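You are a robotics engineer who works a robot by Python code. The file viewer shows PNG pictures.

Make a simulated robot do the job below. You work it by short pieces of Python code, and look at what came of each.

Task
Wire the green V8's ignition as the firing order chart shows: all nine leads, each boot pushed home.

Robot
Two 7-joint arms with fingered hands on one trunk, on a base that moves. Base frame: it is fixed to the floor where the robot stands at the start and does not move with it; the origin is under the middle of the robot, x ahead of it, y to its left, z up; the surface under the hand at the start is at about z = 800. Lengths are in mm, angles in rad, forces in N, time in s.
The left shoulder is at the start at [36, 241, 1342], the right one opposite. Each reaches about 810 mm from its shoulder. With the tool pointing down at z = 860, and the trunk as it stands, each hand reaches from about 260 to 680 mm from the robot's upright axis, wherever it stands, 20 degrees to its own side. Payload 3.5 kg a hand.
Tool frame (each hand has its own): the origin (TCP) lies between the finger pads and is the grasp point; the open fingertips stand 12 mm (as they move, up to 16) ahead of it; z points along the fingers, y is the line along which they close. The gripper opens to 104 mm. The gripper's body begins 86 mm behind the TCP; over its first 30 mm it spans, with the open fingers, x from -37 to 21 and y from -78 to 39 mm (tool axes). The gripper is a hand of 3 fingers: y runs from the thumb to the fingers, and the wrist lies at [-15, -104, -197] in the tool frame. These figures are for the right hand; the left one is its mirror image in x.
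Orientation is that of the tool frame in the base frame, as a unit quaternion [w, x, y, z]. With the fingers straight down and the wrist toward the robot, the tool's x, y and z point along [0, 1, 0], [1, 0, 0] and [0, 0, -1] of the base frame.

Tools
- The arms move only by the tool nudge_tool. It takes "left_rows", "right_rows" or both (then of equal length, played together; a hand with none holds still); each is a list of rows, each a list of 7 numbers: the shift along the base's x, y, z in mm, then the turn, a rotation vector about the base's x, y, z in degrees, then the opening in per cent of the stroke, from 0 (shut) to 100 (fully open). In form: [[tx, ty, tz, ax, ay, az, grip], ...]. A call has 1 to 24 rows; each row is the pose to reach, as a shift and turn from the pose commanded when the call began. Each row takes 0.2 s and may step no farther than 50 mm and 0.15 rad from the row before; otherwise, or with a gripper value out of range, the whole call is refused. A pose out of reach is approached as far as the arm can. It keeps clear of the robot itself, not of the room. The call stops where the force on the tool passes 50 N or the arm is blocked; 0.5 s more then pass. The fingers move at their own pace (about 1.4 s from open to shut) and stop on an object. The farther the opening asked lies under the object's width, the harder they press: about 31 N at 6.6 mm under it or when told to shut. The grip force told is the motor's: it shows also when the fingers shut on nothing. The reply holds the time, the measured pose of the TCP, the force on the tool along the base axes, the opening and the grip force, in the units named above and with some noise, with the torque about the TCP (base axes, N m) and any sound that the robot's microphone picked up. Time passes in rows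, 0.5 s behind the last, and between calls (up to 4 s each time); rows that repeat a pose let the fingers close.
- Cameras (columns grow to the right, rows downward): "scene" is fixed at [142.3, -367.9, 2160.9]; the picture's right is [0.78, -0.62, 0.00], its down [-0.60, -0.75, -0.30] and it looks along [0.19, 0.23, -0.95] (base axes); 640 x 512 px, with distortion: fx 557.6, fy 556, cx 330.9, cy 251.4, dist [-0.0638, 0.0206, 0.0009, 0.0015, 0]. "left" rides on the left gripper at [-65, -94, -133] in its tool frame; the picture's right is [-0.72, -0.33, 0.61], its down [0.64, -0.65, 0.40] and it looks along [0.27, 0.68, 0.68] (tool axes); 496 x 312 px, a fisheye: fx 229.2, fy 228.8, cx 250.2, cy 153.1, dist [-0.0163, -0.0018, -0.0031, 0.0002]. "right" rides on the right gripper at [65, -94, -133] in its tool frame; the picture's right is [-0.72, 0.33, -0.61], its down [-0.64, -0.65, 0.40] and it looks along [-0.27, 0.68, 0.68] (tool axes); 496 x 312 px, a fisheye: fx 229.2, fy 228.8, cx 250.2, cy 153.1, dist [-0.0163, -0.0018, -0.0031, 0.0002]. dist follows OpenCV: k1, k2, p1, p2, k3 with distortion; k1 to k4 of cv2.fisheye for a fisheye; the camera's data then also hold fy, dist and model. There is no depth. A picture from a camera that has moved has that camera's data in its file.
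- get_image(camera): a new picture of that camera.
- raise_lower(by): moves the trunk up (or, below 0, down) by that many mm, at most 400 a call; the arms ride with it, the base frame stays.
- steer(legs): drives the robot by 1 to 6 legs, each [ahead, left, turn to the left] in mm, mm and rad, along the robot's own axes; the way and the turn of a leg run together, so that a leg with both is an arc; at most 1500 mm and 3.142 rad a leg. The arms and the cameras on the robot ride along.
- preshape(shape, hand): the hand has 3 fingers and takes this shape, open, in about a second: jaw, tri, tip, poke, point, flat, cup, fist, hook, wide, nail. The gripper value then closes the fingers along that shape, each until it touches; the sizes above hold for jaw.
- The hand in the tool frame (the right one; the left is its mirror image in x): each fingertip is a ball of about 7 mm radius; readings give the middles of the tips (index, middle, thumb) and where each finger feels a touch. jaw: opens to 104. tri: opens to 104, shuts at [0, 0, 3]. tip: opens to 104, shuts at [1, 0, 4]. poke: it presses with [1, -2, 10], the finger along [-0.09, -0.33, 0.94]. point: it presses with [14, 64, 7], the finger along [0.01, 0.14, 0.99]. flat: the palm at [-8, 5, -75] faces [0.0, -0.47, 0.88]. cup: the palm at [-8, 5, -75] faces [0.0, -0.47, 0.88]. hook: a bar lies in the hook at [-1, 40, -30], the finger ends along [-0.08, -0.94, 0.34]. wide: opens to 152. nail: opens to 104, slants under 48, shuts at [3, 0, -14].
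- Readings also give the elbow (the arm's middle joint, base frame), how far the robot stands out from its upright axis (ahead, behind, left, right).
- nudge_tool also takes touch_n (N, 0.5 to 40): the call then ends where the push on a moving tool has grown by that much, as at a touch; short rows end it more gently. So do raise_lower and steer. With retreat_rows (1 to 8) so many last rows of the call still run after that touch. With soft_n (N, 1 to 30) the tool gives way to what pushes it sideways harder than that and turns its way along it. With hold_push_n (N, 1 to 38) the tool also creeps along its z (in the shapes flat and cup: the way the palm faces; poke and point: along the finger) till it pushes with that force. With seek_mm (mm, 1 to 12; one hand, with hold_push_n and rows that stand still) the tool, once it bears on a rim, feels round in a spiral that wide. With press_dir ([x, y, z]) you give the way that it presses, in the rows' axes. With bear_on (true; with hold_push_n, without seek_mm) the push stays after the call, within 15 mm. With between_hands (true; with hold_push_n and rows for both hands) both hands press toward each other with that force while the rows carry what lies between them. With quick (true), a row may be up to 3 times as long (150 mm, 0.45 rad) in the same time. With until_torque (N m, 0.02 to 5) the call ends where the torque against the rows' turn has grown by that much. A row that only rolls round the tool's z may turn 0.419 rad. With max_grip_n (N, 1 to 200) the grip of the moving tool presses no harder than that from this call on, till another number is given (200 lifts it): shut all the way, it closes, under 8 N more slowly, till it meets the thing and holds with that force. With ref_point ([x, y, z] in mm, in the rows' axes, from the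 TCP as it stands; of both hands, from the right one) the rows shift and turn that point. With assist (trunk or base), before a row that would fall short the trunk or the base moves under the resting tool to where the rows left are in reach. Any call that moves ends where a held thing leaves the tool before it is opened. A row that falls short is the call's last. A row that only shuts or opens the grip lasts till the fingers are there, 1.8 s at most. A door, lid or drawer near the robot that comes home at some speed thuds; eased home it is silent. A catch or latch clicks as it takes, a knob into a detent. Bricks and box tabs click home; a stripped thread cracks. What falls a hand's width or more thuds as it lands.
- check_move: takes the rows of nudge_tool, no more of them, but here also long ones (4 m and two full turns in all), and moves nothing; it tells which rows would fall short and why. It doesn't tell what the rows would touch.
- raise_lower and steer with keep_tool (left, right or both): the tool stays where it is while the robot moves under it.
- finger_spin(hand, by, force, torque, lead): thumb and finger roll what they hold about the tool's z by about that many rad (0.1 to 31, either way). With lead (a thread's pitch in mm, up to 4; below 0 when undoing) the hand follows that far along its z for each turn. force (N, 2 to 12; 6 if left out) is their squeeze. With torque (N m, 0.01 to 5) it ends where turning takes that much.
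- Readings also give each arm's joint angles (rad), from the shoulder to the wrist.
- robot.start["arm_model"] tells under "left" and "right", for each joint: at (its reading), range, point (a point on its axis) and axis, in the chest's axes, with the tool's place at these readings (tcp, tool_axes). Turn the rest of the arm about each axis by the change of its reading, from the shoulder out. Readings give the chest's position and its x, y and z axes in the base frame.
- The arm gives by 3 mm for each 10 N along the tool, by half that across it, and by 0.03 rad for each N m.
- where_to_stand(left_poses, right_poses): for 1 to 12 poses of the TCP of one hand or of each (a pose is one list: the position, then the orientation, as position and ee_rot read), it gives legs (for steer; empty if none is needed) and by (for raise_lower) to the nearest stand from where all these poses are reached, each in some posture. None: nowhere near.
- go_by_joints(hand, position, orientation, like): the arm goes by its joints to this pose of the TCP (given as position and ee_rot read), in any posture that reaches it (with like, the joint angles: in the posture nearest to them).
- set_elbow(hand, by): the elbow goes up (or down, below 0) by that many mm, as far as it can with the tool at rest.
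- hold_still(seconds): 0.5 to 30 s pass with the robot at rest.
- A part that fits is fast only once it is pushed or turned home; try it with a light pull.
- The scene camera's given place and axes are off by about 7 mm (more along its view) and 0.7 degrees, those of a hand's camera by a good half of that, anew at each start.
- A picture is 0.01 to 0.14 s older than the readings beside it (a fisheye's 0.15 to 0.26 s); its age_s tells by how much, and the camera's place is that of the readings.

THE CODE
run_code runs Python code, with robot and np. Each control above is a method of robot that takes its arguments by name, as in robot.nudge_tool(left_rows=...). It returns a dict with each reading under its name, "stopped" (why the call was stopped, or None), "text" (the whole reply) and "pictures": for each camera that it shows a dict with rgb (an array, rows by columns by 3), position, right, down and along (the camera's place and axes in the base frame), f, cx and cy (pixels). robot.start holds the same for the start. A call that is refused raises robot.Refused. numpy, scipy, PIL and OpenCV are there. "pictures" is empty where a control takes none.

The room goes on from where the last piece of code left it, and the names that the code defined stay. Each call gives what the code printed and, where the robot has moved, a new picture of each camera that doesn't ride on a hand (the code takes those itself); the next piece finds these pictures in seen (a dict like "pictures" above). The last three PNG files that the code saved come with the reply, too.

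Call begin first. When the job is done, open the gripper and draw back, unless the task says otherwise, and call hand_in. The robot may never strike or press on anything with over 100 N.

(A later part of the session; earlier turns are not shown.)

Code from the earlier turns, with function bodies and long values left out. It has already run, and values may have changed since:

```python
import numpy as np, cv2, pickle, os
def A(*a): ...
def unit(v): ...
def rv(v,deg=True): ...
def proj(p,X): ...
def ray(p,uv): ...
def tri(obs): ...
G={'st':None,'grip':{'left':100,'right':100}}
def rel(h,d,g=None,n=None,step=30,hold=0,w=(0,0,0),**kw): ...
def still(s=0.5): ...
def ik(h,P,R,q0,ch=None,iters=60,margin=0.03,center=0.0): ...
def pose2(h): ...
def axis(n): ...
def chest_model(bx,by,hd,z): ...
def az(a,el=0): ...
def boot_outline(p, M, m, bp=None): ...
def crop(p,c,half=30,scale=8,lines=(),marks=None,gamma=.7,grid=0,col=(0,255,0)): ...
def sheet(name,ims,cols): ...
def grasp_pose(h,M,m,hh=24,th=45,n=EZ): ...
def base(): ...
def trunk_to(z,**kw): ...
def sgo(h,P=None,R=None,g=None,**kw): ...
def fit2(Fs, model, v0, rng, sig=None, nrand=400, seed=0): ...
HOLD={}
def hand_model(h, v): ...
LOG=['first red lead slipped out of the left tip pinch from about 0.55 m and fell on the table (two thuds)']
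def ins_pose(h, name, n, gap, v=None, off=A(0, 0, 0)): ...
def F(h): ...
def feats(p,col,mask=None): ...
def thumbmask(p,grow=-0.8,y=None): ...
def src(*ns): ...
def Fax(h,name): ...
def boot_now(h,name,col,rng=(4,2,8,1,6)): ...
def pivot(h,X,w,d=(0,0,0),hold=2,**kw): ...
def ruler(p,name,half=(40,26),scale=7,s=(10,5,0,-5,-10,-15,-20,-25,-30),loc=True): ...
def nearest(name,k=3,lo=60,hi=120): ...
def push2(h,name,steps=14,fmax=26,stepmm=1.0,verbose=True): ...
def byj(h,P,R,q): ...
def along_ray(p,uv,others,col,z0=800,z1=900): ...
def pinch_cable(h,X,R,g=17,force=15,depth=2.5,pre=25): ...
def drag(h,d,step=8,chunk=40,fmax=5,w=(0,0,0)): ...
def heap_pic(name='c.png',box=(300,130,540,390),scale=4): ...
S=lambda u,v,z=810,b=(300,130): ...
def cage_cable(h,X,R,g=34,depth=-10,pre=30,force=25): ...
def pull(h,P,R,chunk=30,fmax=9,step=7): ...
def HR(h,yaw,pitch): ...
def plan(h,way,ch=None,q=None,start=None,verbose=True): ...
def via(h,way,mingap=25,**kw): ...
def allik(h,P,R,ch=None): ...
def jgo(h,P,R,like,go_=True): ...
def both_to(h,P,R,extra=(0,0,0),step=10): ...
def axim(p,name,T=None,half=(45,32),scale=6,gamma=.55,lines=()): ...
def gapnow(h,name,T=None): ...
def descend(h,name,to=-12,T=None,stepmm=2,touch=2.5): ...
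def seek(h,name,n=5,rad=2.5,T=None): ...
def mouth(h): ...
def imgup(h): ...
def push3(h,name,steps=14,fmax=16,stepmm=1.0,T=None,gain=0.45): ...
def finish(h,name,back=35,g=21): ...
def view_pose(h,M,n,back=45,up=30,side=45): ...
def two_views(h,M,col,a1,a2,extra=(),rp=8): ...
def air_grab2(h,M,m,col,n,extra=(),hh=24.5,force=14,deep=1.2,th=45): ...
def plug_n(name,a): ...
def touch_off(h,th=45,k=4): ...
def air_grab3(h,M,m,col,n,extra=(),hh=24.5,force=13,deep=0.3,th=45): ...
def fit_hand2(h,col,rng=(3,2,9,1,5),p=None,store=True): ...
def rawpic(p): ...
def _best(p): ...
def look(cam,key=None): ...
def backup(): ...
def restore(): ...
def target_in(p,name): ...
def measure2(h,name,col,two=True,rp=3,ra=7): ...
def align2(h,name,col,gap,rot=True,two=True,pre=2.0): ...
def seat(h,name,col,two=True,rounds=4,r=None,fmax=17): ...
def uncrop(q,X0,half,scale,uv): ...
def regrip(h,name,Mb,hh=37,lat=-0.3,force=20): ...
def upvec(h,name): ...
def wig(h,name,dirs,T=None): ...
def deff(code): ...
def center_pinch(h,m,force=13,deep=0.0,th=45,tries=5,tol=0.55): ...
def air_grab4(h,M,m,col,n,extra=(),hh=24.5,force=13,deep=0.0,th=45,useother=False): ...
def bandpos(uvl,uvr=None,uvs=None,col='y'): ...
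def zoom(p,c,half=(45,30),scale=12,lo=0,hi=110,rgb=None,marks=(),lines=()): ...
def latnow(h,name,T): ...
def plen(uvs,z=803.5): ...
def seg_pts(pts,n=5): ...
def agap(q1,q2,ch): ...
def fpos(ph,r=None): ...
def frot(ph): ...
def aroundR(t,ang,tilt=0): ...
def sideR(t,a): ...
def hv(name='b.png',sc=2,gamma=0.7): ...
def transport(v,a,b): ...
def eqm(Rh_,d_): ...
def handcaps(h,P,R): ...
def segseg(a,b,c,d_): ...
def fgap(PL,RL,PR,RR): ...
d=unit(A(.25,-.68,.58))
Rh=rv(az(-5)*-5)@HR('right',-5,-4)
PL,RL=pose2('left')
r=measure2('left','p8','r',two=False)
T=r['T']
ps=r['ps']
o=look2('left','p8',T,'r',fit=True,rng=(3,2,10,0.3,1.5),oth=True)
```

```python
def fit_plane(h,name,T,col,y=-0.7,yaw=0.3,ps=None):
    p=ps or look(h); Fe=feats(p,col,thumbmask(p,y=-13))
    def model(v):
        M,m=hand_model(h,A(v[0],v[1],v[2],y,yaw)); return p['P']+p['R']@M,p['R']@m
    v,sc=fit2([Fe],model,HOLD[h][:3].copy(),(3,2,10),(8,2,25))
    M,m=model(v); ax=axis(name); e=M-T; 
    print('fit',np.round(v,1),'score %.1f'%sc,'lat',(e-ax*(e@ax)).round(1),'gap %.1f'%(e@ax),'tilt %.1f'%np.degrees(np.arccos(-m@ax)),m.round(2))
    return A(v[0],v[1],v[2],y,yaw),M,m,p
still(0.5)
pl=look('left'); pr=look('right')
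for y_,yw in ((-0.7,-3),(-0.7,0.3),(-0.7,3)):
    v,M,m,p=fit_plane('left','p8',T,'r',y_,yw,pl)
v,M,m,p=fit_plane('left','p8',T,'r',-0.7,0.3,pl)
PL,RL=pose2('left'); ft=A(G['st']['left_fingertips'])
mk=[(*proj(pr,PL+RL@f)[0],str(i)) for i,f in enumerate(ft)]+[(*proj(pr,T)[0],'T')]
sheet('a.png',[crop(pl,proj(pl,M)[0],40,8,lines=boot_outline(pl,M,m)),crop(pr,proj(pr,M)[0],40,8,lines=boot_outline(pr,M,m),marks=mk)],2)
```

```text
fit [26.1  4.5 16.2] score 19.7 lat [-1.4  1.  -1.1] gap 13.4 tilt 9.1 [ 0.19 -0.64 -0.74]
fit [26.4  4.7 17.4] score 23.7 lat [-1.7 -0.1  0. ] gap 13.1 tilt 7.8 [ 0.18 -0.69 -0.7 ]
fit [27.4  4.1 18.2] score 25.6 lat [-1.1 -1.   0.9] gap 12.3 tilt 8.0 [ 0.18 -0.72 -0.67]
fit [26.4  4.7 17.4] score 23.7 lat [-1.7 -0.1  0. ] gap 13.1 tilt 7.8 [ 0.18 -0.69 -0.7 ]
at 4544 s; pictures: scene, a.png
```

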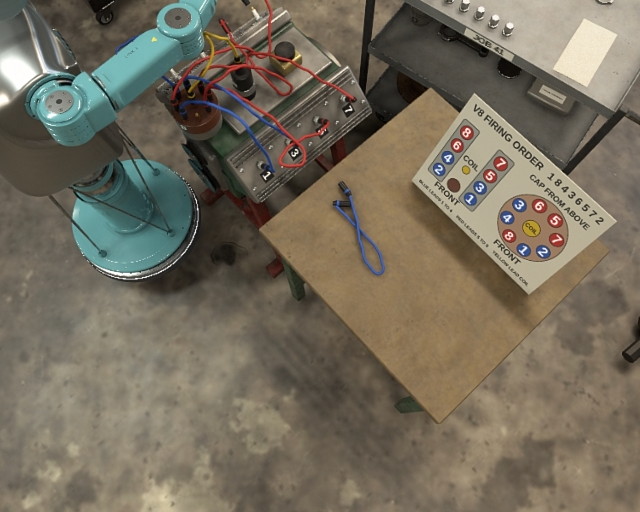

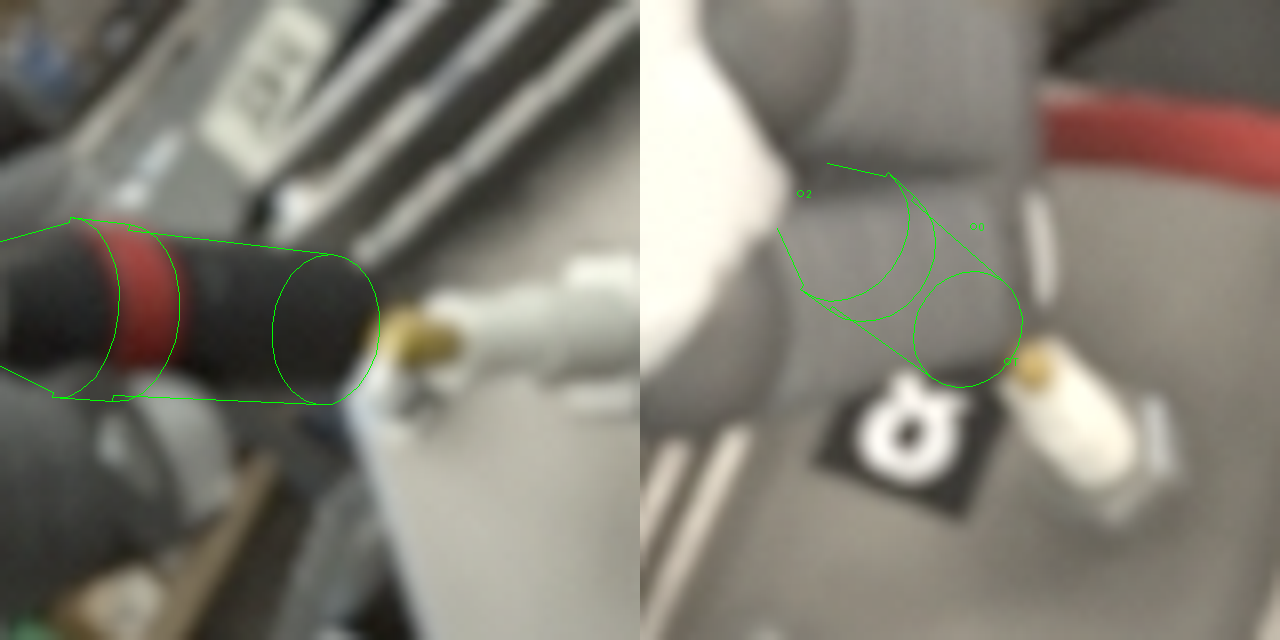

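```python
HOLD['left']=A(27.5,3.3,17.5,-0.3,1.5)
Pr,Rr=pose2('right'); L0=np.linalg.norm(Pr-tailpos('left')); print(L0,(Pr-tailpos('left'))/L0)
Rh3=rv(az(0)*10)@HR('right',0,-3); d3=unit(A(.24,-.75,.6))
q,e1,e2=ik('right',tailpos('left')+d3*(L0-2.5),Rh3,G['st']['right_joint angles']); print(q,e1,eqm(Rh3,d3),eqm(Rr,Pr-tailpos('left')))
if e1<1 and q[3]>.6:
    d=d3;Rh=Rh3; PL,RL=pose2('left')
    sgo('right',tailpos('left')+d*(L0-2.5),Rh,step=4,astep=0.04)
    still(0.8)
    r=measure2('left','p8','r',two=True); T=r['T']
    print(F('left'),F('right'),r['m'],G['st']['right_joint angles'],G['st']['left_fingertips'],G['st']['left_touch'])
    ps=r['ps']
    sheet('a.png',r['ims'],2)
    sheet('b.png',[crop(ps[0],(255,190),60,6),crop(ps[1],(190,205),80,4.5)],2)
```

```text
87.03577704094944 [ 0.23 -0.71  0.66]
[ 1.55  0.15 -1.46  1.03  1.   -1.07  1.03] 0.009739438792142617 [ 0.06 -0.61 -0.79] [-0.02 -0.68 -0.73]
hold [28.6  3.6 20.6 -0.1  2.6] score 22 | lat [-5.4 -0.7  0.3] gap 12.3 tilt 5.6 [(1, True), (1, True)] sin 1.00 [-2.4  1.  -0.9]
[-0.54 -1.03  1.56] [ 0.52  1.85 -1.2 ] [ 0.14 -0.73 -0.67] [1.534, 0.154, -1.442, 1.03, 0.986, -1.073, 1.011] [[-0.3, 10.8, 4.2], [9.4, -3.2, -58.0], [2.0, -12.4, 3.0]] [[-3.3, 6.8, 4.3], None, [-0.5, -8.3, 2.1]]
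at 4547 s; pictures: scene, a.png, b.png
```

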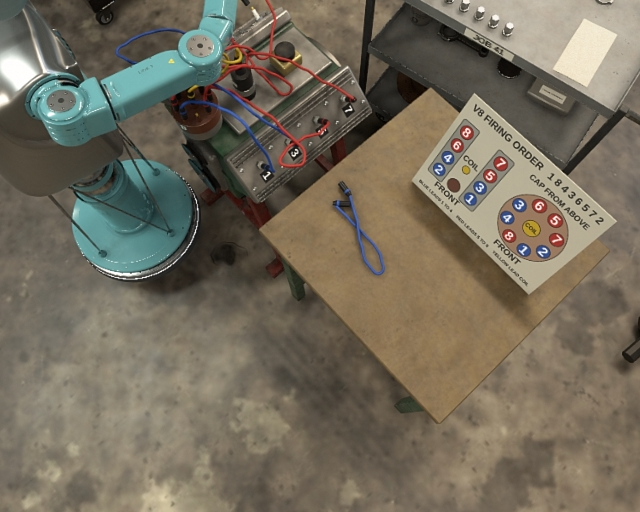

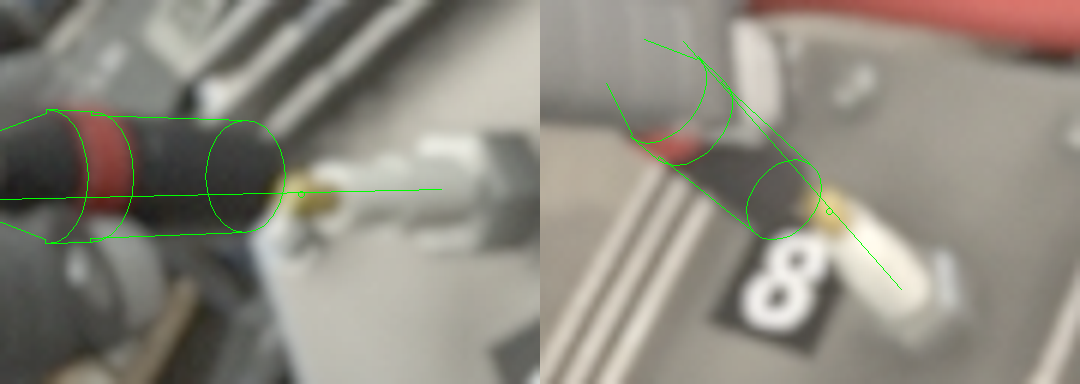

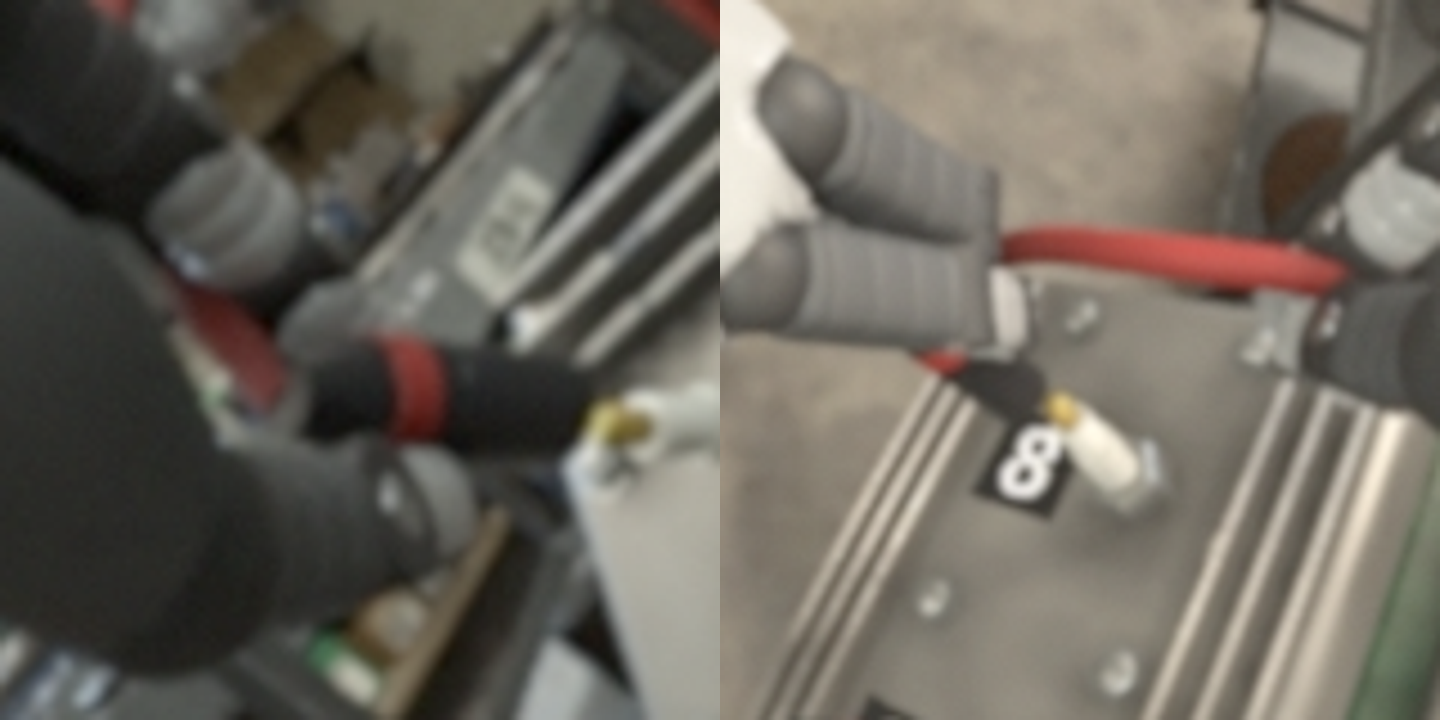

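```python
dd=-r['lat']-axis('p8')*3.5
relboth('left',dd,do=dd-d*1.5)
still(0.6)
r=measure2('left','p8','r',two=True); T=r['T']
print(F('left'),F('right'),r['m'],G['st']['left_touch'])
sheet('a.png',r['ims'],2)
```

```text
hold [27.   4.8 22.2 -0.9  1.8] score 19 | lat [-1.7 -0.3  0.2] gap 9.0 tilt 3.9 [(1, True), (1, True)] sin 1.00 [-3.4  2.6 -1.1]
[-0.94  0.17  0.41] [1.05 0.3  0.13] [ 0.11 -0.73 -0.68] [[-2.0, 5.5, 3.3], None, [-1.2, -9.3, 1.0]]
at 4549 s; pictures: scene, a.png
```

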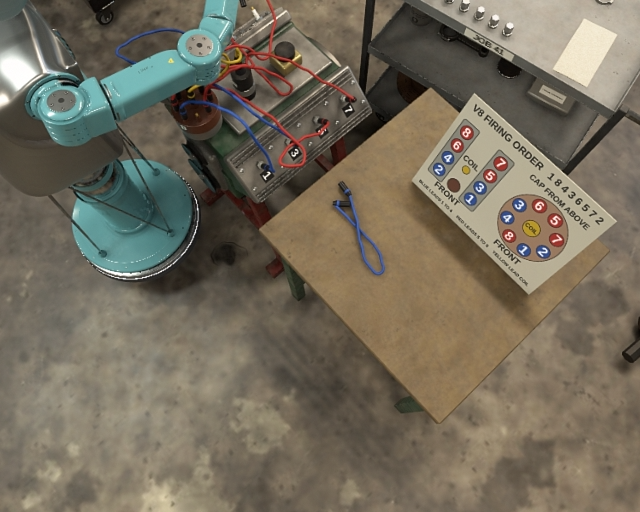

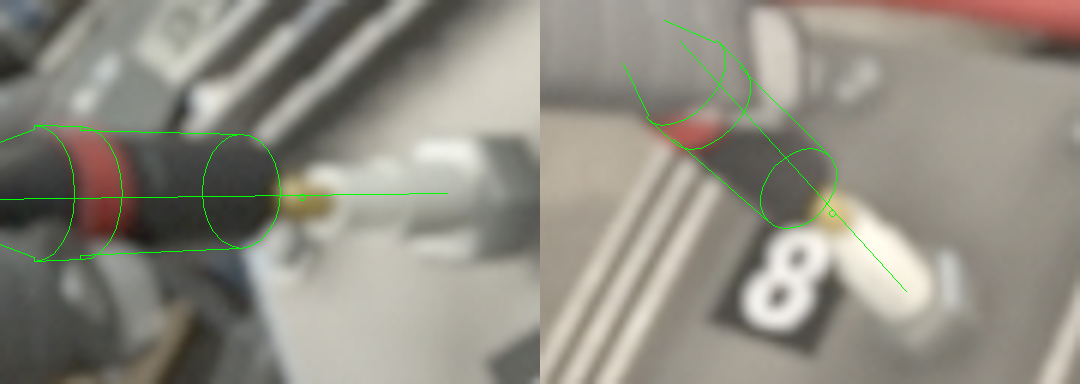

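```python
relboth('left',-r['lat']*0.9-axis('p8')*2)
descend2('left','p8',T,to=-9)
H1=HOLD['left'].copy()
look2('left','p8',T,'r',fit=False,oth=True,lo=10,hi=200)
print(G['st']['left_fingertips'],G['st']['left_touch'],F('left'),F('right'))
```

```text
gap 5.5 F 0.6 [-0.9  0.5 -0.6]
  gap 2.6 F 0.8 [-1.   0.1 -0.2]
  gap 0.3 F 0.9 [-0.8  0.5 -0.5]
  gap -1.7 F 1.0 [-0.7  0.5 -0.6]
  gap -3.1 F 0.8 [-1.4  0.8 -0.9]
  gap -5.5 F 1.4 [-1.1  0.7 -0.8]
  gap -7.2 F 0.9 [-0.7  0.6 -0.7]
  gap -7.8 F 0.5 [-1.   0.5 -0.6]
  gap -9.6 F 0.9 [-0.9  0.7 -0.8]
lat [ 4.  -0.9  1.2] gap -9.4 tilt 4.0 [ 0.06 -0.02  0.03]
[[-1.1, 6.2, 2.5], [7.6, -2.9, -55.3], [1.6, -6.5, 2.9]] [None, None, [-1.4, -5.5, -8.1]] [-0.77  1.53  0.32] [ 1.28 -0.76  0.44]
at 4558 s; pictures: scene, a.png
```

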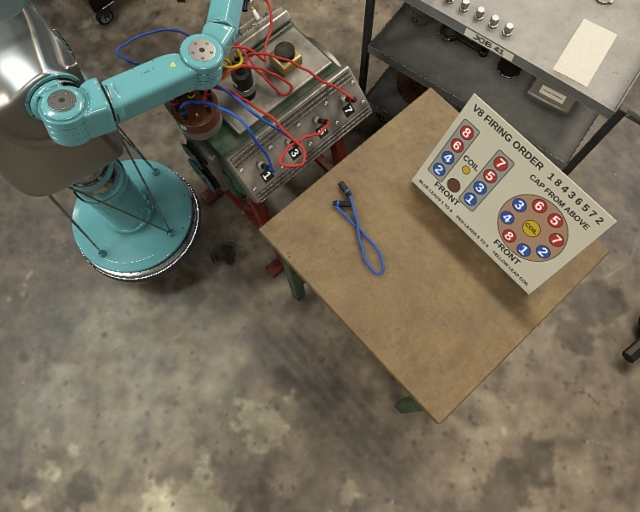

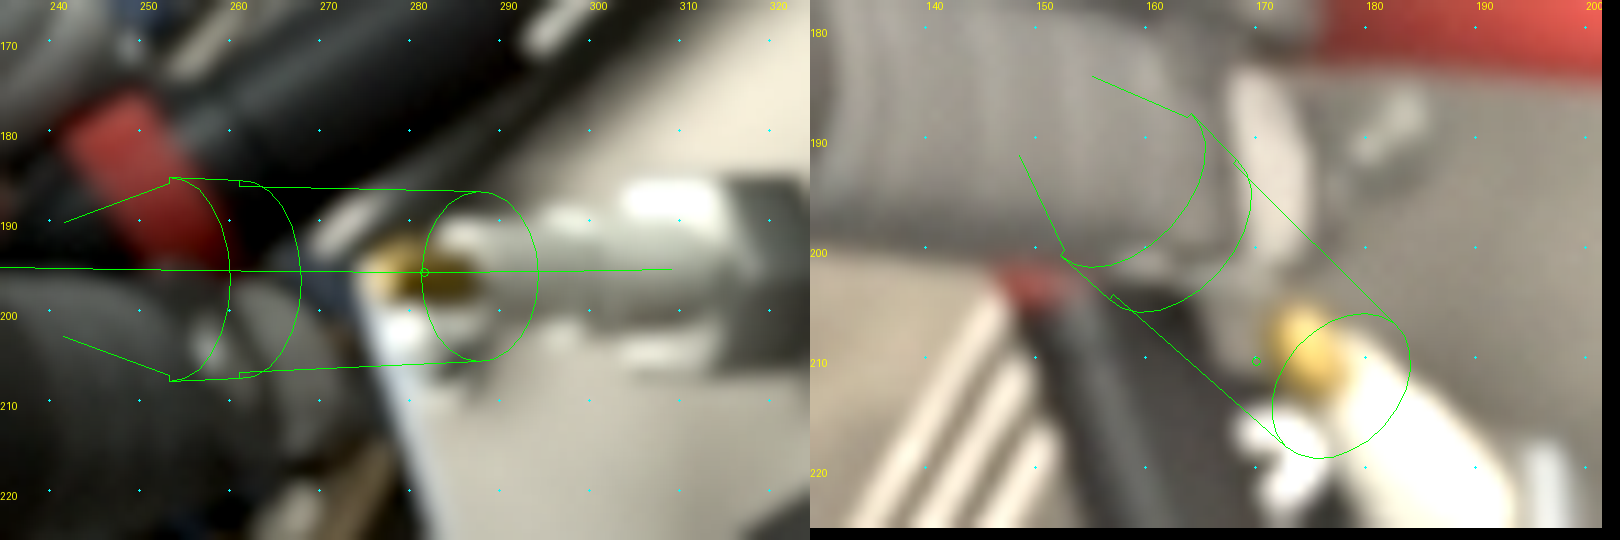

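```python
LOG.append('red 8 plug boot popped sideways out of the left pinch just above plug 8 (stayed hanging from the right hand)')
ps=hv()
print(pose2('left'),pose2('right'))
```

```text
(array([668.91, 683.91, 860.76]), array([[ 0.86,  0.25,  0.46],
       [ 0.49, -0.66, -0.56],
       [ 0.16,  0.71, -0.69]])) (array([684.93, 628.22, 917.68]), array([[-0.  ,  1.  , -0.05],
       [ 0.98,  0.01,  0.17],
       [ 0.17, -0.05, -0.98]]))
at 4558 s; pictures: b.png
```

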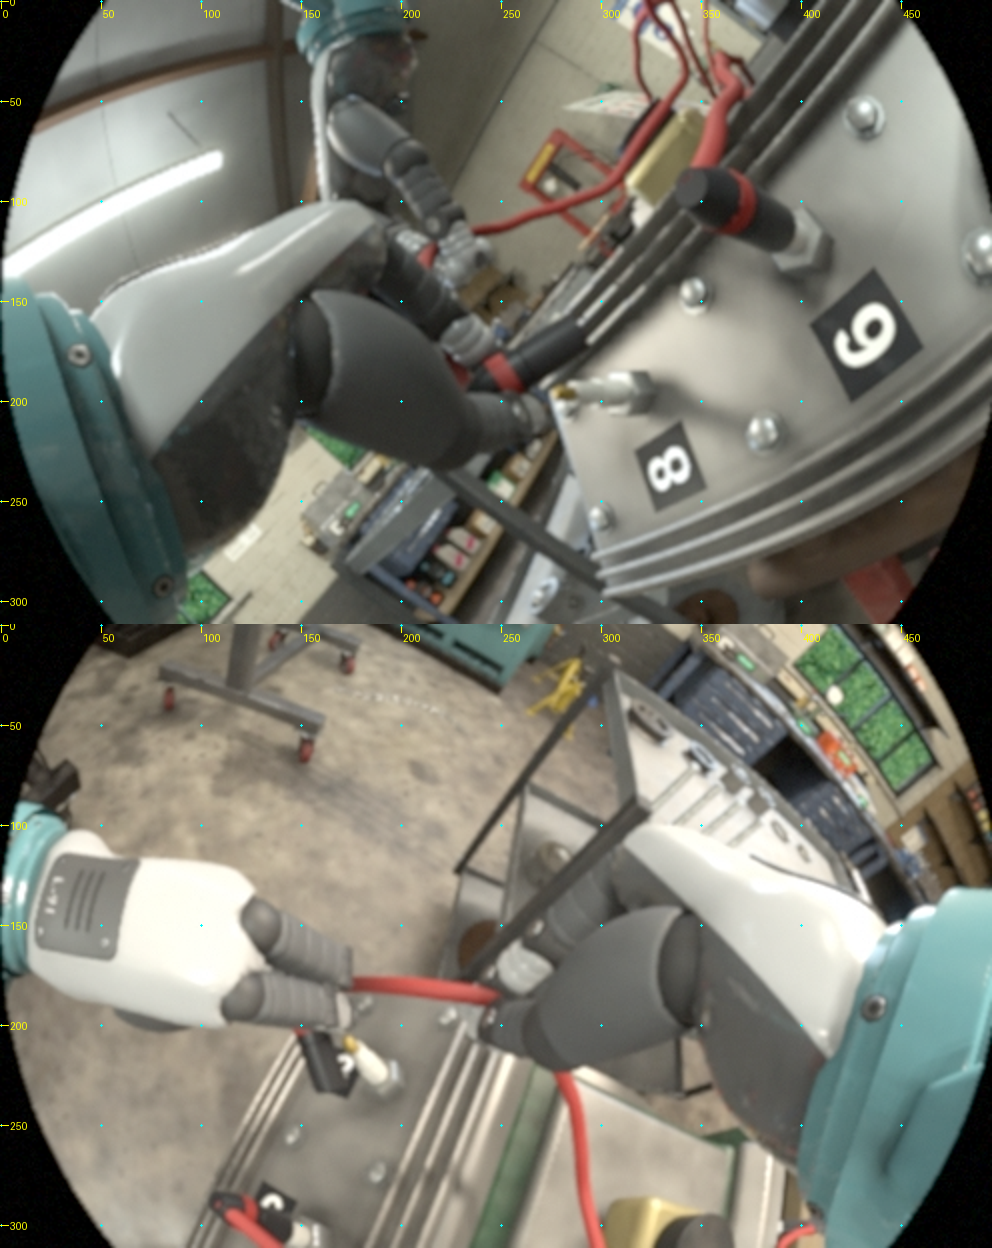

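```python
relboth('left',axis('p8')*12); 
for i in range(4): relboth('left',A(-4,6,22),hold=0)
rel('left',(0,0,0),g=34,hold=5,max_grip_n=200)
PL,RL=pose2('left')
print(F('left'),F('right'))
for i in range(3):
    rel('left',-RL[:,2]*15,step=8,hold=1); print(F('left'),F('right'))
ps=hv()
```

```text
[-0.62  2.41 -1.62] [ 0.63 -2.53  1.4 ]
[-0.7  1.8 -0.7] [ 0.5 -1.   1.4]
[-0.6  0.   0.3] [-0.1 -0.2 -0.3]
[ 0.2 -0.7  0.1] [ 0.3 -0.4  0. ]
at 4567 s; pictures: scene, b.png
```

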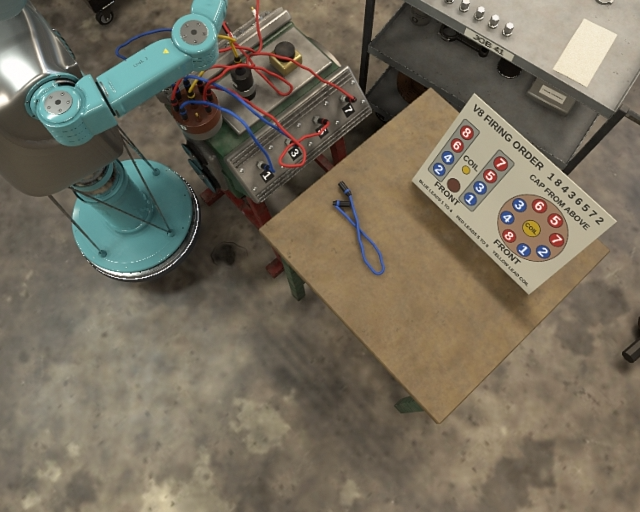

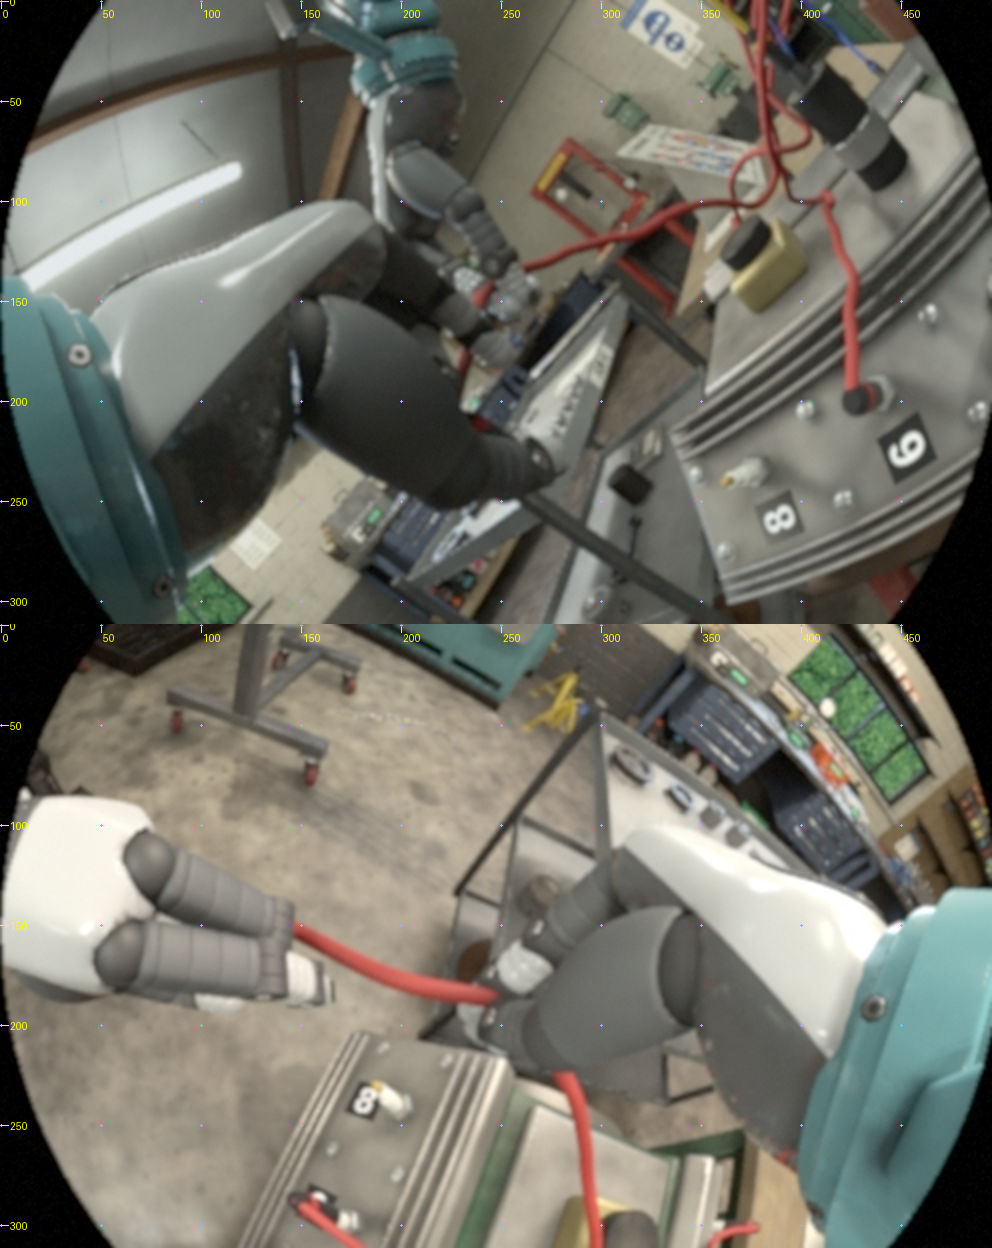

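```python
for i in range(3):
    rel('left',A(-16,0,0),step=8,hold=1); print(F('left'),F('right'))
ps=hv()
print(pose2('left'),pose2('right'))
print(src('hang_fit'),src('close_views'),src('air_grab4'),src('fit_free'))
```

```text
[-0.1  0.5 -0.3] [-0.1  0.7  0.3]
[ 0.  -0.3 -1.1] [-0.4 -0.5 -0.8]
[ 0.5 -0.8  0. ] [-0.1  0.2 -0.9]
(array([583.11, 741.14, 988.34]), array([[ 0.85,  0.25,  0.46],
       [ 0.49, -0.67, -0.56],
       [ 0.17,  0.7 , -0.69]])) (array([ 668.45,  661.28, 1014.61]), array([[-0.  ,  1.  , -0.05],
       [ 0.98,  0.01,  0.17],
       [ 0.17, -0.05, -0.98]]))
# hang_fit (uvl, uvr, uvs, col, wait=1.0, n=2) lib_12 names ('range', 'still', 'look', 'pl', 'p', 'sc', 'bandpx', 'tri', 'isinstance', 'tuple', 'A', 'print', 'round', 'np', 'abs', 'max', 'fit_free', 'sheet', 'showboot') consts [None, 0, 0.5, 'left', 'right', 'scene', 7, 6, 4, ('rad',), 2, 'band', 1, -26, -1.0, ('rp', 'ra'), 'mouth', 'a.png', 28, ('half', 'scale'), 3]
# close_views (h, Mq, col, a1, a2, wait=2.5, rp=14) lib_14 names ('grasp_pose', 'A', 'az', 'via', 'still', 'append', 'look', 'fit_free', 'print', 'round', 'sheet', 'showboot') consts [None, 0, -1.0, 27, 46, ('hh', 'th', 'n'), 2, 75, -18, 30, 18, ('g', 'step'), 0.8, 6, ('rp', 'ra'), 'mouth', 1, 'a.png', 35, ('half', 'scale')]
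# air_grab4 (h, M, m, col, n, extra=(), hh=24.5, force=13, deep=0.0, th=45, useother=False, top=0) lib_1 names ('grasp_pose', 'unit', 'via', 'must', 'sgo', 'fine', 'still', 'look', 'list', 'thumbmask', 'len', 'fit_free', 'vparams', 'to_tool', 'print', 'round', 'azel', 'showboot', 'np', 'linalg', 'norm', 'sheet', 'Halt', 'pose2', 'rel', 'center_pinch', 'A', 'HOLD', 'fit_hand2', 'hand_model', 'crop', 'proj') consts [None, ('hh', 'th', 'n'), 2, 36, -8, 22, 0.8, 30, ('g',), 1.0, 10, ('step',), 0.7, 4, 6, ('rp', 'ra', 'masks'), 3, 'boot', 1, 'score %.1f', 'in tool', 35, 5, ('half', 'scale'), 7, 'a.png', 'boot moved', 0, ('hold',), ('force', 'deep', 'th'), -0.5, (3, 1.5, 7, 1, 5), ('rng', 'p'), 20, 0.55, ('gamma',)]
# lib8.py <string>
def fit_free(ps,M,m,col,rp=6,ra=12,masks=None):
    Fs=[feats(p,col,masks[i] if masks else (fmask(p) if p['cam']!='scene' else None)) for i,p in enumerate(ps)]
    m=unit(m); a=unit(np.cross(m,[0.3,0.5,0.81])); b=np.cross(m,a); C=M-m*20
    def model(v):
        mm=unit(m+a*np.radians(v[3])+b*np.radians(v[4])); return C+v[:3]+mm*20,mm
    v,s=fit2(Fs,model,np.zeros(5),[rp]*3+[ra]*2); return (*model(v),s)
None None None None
at 4571 s; pictures: scene, b.png
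```

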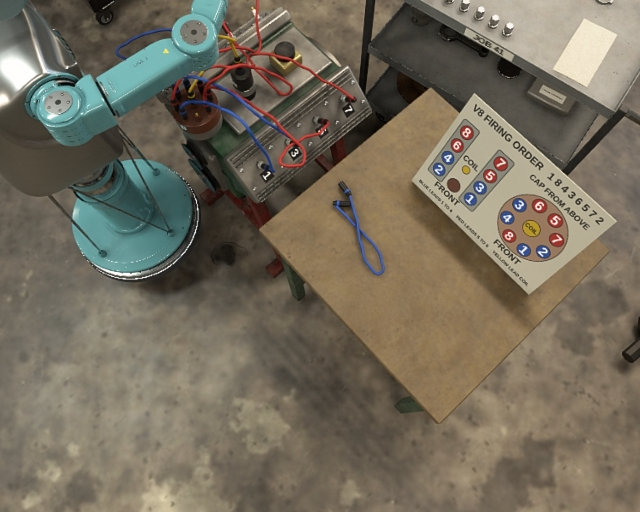

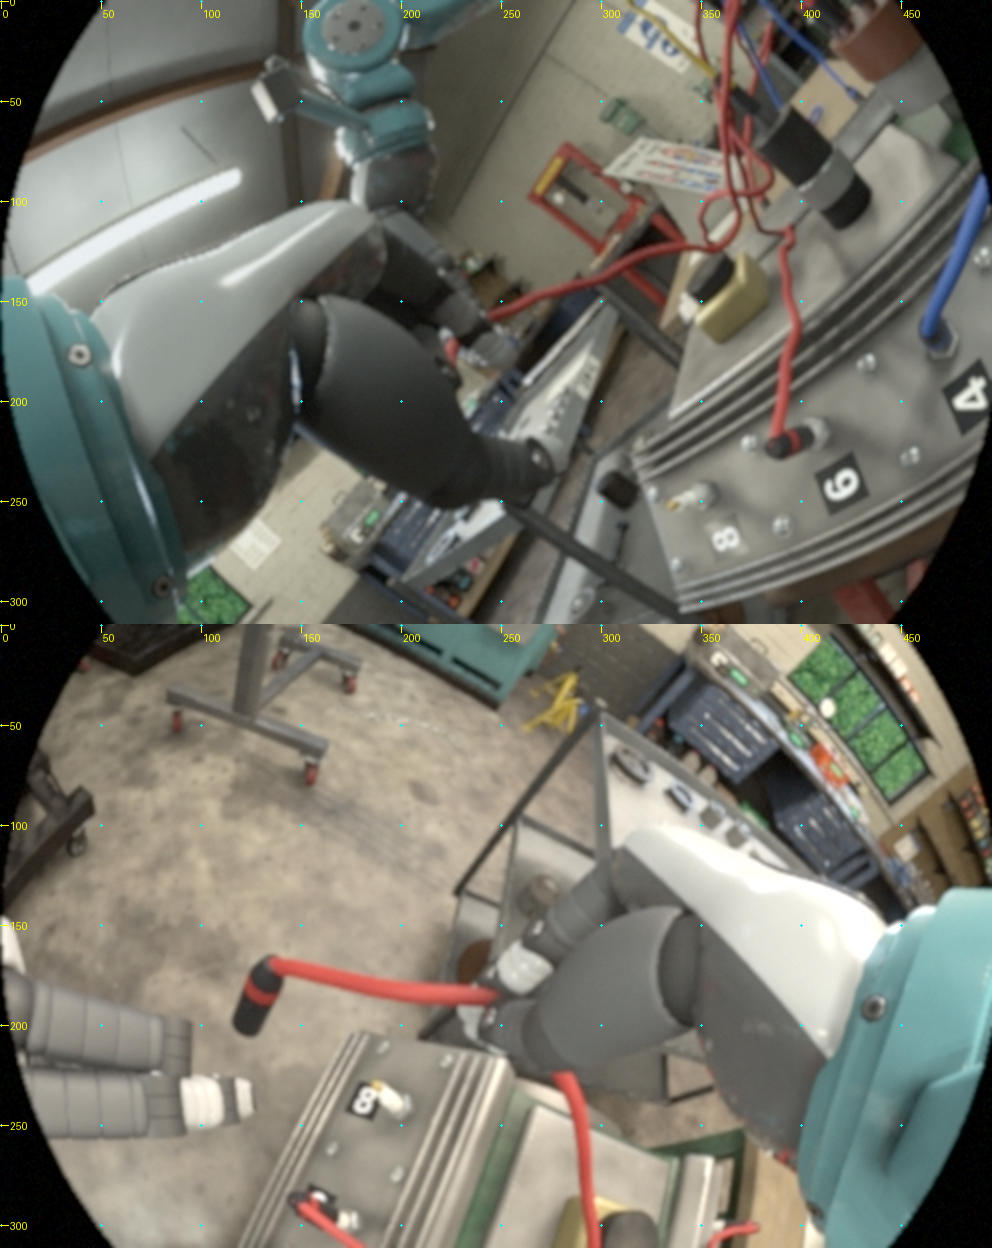

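```python
pr=ps[1]; Pr,Rr=pose2('right')
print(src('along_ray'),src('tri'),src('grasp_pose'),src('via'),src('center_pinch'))
def rayd(p,uv):
    return unit(ray(p,uv)[1]) if isinstance(ray(p,uv),tuple) else unit(A(ray(p,uv)).ravel())
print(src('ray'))
HOLD['left']=A(27,0,50,-0.3,0)
b=base()
for z in (1190,1140,1100):
  for by in (658,720):
    ch=chest_model(b[0],by,0,z)
    for a in (-10,-20,-30):
        n=plug_n('p8',a); P,R=ins_pose('left','p8',n,-10)
        ql,e1,e2=ik('left',P,R,G['st']['left_joint angles'],ch,center=0.3)
        d_=unit(A(.25,-.74,.6)); Rh_=rv(az(0)*5)@HR('right',0,-2)
        qr,f1,f2=ik('right',tailpos('left',P,R)+d_*87,Rh_,G['st']['right_joint angles'],ch)
        print(z,by,a,(R.T@d_).round(2),ql.round(2),round(e1),qr.round(2),round(f1),agap(ql,qr,ch))
```

```text
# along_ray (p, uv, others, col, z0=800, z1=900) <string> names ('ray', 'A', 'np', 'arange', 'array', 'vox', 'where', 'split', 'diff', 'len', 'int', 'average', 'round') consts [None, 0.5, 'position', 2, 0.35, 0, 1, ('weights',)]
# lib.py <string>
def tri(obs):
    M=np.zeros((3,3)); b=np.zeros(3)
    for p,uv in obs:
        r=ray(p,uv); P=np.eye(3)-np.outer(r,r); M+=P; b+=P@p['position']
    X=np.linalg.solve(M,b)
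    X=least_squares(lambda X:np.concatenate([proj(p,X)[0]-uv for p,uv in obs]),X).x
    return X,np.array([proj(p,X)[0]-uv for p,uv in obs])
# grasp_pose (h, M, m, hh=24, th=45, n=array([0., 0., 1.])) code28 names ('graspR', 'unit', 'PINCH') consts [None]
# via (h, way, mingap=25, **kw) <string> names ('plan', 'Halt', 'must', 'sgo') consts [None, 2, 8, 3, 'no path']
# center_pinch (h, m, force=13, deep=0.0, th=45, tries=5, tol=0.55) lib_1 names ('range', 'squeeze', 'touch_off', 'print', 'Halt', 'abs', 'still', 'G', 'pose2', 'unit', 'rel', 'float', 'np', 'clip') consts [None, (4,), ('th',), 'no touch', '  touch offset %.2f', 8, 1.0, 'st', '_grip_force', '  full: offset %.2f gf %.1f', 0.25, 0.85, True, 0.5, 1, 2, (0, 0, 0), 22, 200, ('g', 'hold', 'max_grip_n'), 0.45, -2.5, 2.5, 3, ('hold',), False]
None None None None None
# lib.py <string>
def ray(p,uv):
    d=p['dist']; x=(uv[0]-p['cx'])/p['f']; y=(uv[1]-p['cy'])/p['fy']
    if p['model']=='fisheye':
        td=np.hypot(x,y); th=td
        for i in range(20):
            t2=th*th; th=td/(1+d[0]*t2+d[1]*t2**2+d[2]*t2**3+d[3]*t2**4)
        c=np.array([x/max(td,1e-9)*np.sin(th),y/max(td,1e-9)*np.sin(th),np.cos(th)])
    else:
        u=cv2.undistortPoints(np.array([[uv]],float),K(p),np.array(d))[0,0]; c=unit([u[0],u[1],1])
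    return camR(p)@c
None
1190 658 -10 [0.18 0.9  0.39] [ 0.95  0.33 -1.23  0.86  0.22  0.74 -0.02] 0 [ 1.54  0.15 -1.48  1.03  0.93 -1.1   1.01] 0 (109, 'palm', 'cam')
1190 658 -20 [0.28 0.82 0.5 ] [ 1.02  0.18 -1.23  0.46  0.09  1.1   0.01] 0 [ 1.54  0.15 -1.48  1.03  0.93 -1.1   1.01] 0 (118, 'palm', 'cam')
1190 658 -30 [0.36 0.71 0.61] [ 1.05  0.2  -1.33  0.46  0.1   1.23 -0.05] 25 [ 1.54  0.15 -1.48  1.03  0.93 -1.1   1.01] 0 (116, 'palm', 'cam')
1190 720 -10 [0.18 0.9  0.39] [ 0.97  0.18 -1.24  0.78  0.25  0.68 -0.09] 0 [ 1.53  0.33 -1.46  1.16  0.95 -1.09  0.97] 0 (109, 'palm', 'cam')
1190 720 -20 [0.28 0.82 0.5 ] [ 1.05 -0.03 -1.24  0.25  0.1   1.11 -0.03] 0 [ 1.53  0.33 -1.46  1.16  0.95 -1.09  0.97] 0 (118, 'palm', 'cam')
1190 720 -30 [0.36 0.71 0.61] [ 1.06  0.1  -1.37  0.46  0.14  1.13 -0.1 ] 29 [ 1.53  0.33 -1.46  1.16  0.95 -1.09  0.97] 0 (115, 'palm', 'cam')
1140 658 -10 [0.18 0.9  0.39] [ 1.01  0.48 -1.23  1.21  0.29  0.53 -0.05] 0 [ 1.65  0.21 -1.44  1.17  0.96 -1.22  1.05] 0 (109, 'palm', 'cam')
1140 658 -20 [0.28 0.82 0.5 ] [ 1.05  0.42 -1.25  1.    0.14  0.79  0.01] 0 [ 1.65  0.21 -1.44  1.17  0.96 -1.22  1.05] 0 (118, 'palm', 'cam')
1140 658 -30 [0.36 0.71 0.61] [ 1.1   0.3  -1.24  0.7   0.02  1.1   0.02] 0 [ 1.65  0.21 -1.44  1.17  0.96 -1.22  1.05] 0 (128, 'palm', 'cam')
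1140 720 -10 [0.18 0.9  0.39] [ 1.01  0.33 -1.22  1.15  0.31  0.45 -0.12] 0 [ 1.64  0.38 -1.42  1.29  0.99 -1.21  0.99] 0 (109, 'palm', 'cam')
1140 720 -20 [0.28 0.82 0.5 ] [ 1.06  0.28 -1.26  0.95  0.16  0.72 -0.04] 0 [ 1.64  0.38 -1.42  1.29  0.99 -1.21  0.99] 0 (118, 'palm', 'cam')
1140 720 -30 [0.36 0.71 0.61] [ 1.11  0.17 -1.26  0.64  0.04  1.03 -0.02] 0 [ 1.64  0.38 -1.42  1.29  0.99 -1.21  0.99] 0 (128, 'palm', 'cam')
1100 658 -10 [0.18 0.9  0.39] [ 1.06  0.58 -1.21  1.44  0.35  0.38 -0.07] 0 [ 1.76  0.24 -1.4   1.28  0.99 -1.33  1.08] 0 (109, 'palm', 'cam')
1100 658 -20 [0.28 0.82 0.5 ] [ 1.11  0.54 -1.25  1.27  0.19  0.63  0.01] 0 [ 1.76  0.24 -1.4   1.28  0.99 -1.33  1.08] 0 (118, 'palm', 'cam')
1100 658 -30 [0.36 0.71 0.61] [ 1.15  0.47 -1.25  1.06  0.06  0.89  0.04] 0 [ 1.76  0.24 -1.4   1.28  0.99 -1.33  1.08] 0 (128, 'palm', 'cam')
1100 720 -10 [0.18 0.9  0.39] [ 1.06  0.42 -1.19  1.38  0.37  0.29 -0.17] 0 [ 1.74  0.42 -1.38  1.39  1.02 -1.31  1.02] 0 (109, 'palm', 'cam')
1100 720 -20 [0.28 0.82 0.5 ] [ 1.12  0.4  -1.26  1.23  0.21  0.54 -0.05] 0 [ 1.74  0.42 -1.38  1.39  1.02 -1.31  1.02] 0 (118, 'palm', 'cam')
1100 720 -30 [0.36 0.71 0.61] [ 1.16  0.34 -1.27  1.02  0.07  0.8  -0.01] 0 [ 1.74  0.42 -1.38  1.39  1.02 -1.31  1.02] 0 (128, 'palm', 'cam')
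at 4571 s; pictures: none, as the robot has not moved
```

```python
rel('left',A(-25,25,20),step=15)
Rh=rv(az(0)*0)@HR('right',0,0)
sgo('right',A(665,655,1020),Rh,step=6,astep=0.04)
trunk_to(1140,keep_tool='both')
print(G['st']['chest position'],G['st']['left_joint angles'],G['st']['right_joint angles'])
still(1.5)
ps=hv()
```

```text
[80.5, 658.5, 1143.0] [1.822, 1.08, -1.873, 1.988, 0.677, 0.154, 0.635] [1.852, 0.103, -1.447, 1.154, 1.042, -1.412, 1.058]
at 4578 s; pictures: scene, b.png
```

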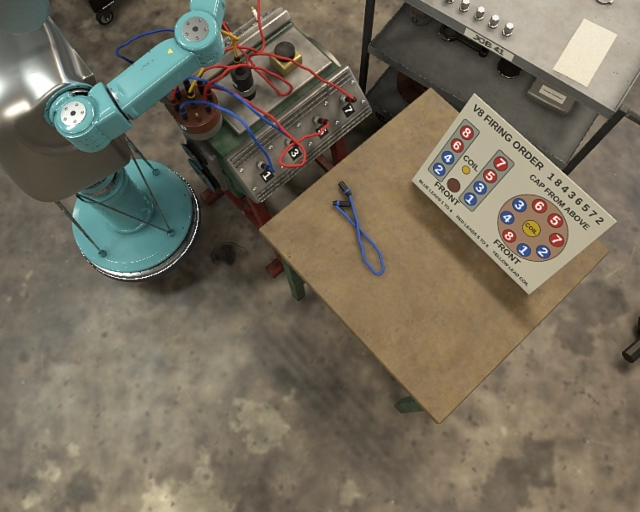

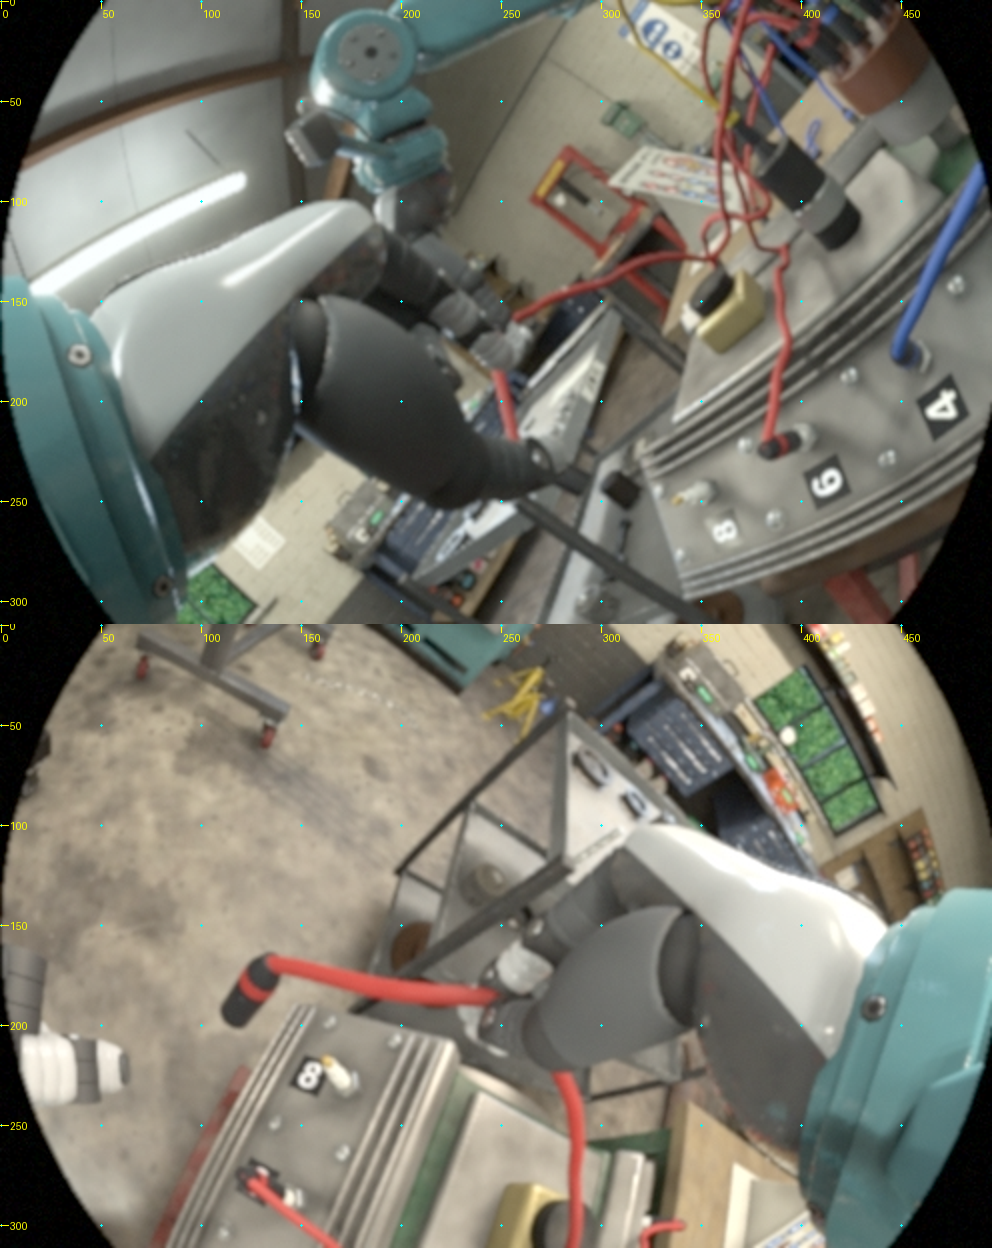

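```python
pr=ps[1]; Pr,Rr=pose2('right')
rr=ray(pr,(135,168)); ts=np.arange(100,300,0.5); X=pr['position']+ts[:,None]*rr; dd=np.linalg.norm(X-Pr,axis=1)
idx=np.where(np.diff(np.sign(dd-93))!=0)[0]; print(X[idx],dd.min())
Xb,res=tri([(pr,(128,180)),(ps[0],(262,240))]); print(Xb,res)
Xc,res=tri([(pr,(150,174)),(ps[0],(255,215))]); print(Xc,res)
```

```text
[[ 612.79  726.6  1047.56]
 [ 645.26  731.92  972.45]] 83.50359850173248
[639.82 735.1  963.3 ] [[-1.41 -6.35]
 [ 7.04 -5.07]]
[643.72 719.71 988.28] [[-0.33 -1.52]
 [ 1.92 -1.4 ]]
at 4578 s; pictures: none, as the robot has not moved
```

```python
rel('right',(-10,0,30),step=10)
Mq=A(635,734,1002-45)
o=close_views('left',Mq,'r',-55,-15,wait=1.5)
print(o[:2] if isinstance(o,tuple) else o)
```

```text
left path fails in leg 0 [ 656.  696. 1019.] [ 1.8  -0.38 -1.42  0.42  0.57 -1.86  0.82]
Traceback (most recent call last):
  File "code653", line 3, in <module>
    o=close_views('left',Mq,'r',-55,-15,wait=1.5)
Halt: no path
at 4580 s; pictures: scene
```

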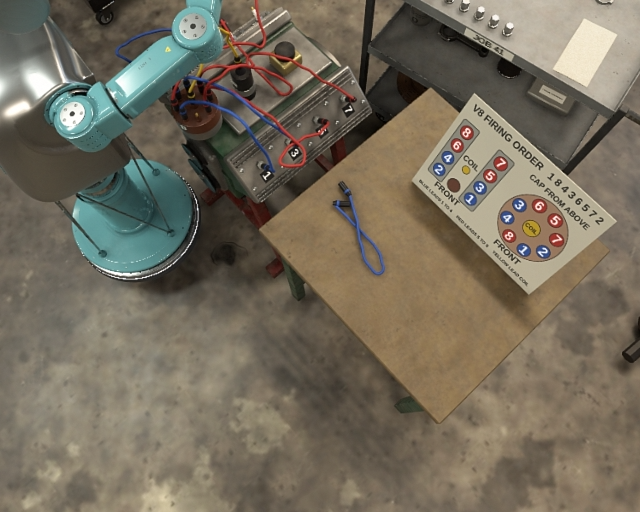

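```python
print(plug_n('p8',-15), grasp_pose('left',Mq,A(0,0,-1.),hh=27,th=46,n=az(146)))
o=close_views('left',Mq,'r',165,130,wait=1.5)
print(len(o),o[0],o[1])
```

```text
[-0.96  0.15 -0.22] (array([632.91, 735.41, 986.43]), array([[ 0.58, -0.56,  0.6 ],
       [-0.39, -0.83, -0.4 ],
       [ 0.72,  0.  , -0.69]]))
left path: margin 0.13 clear 219 armgap 57 [ 2.5  0.6 -2.4  1.9 -0.2  0.2  1.1]
left path: margin 0.19 clear 225 armgap 64 [ 2.   0.7 -1.9  1.3 -0.4  1.1  0.7]
mouth [620.9 733.4 968.8] [-0.26 -0.03 -0.96] 25.5
3 [620.94 733.45 968.8 ] [-0.26 -0.03 -0.96]
at 4590 s; pictures: scene, a.png
```

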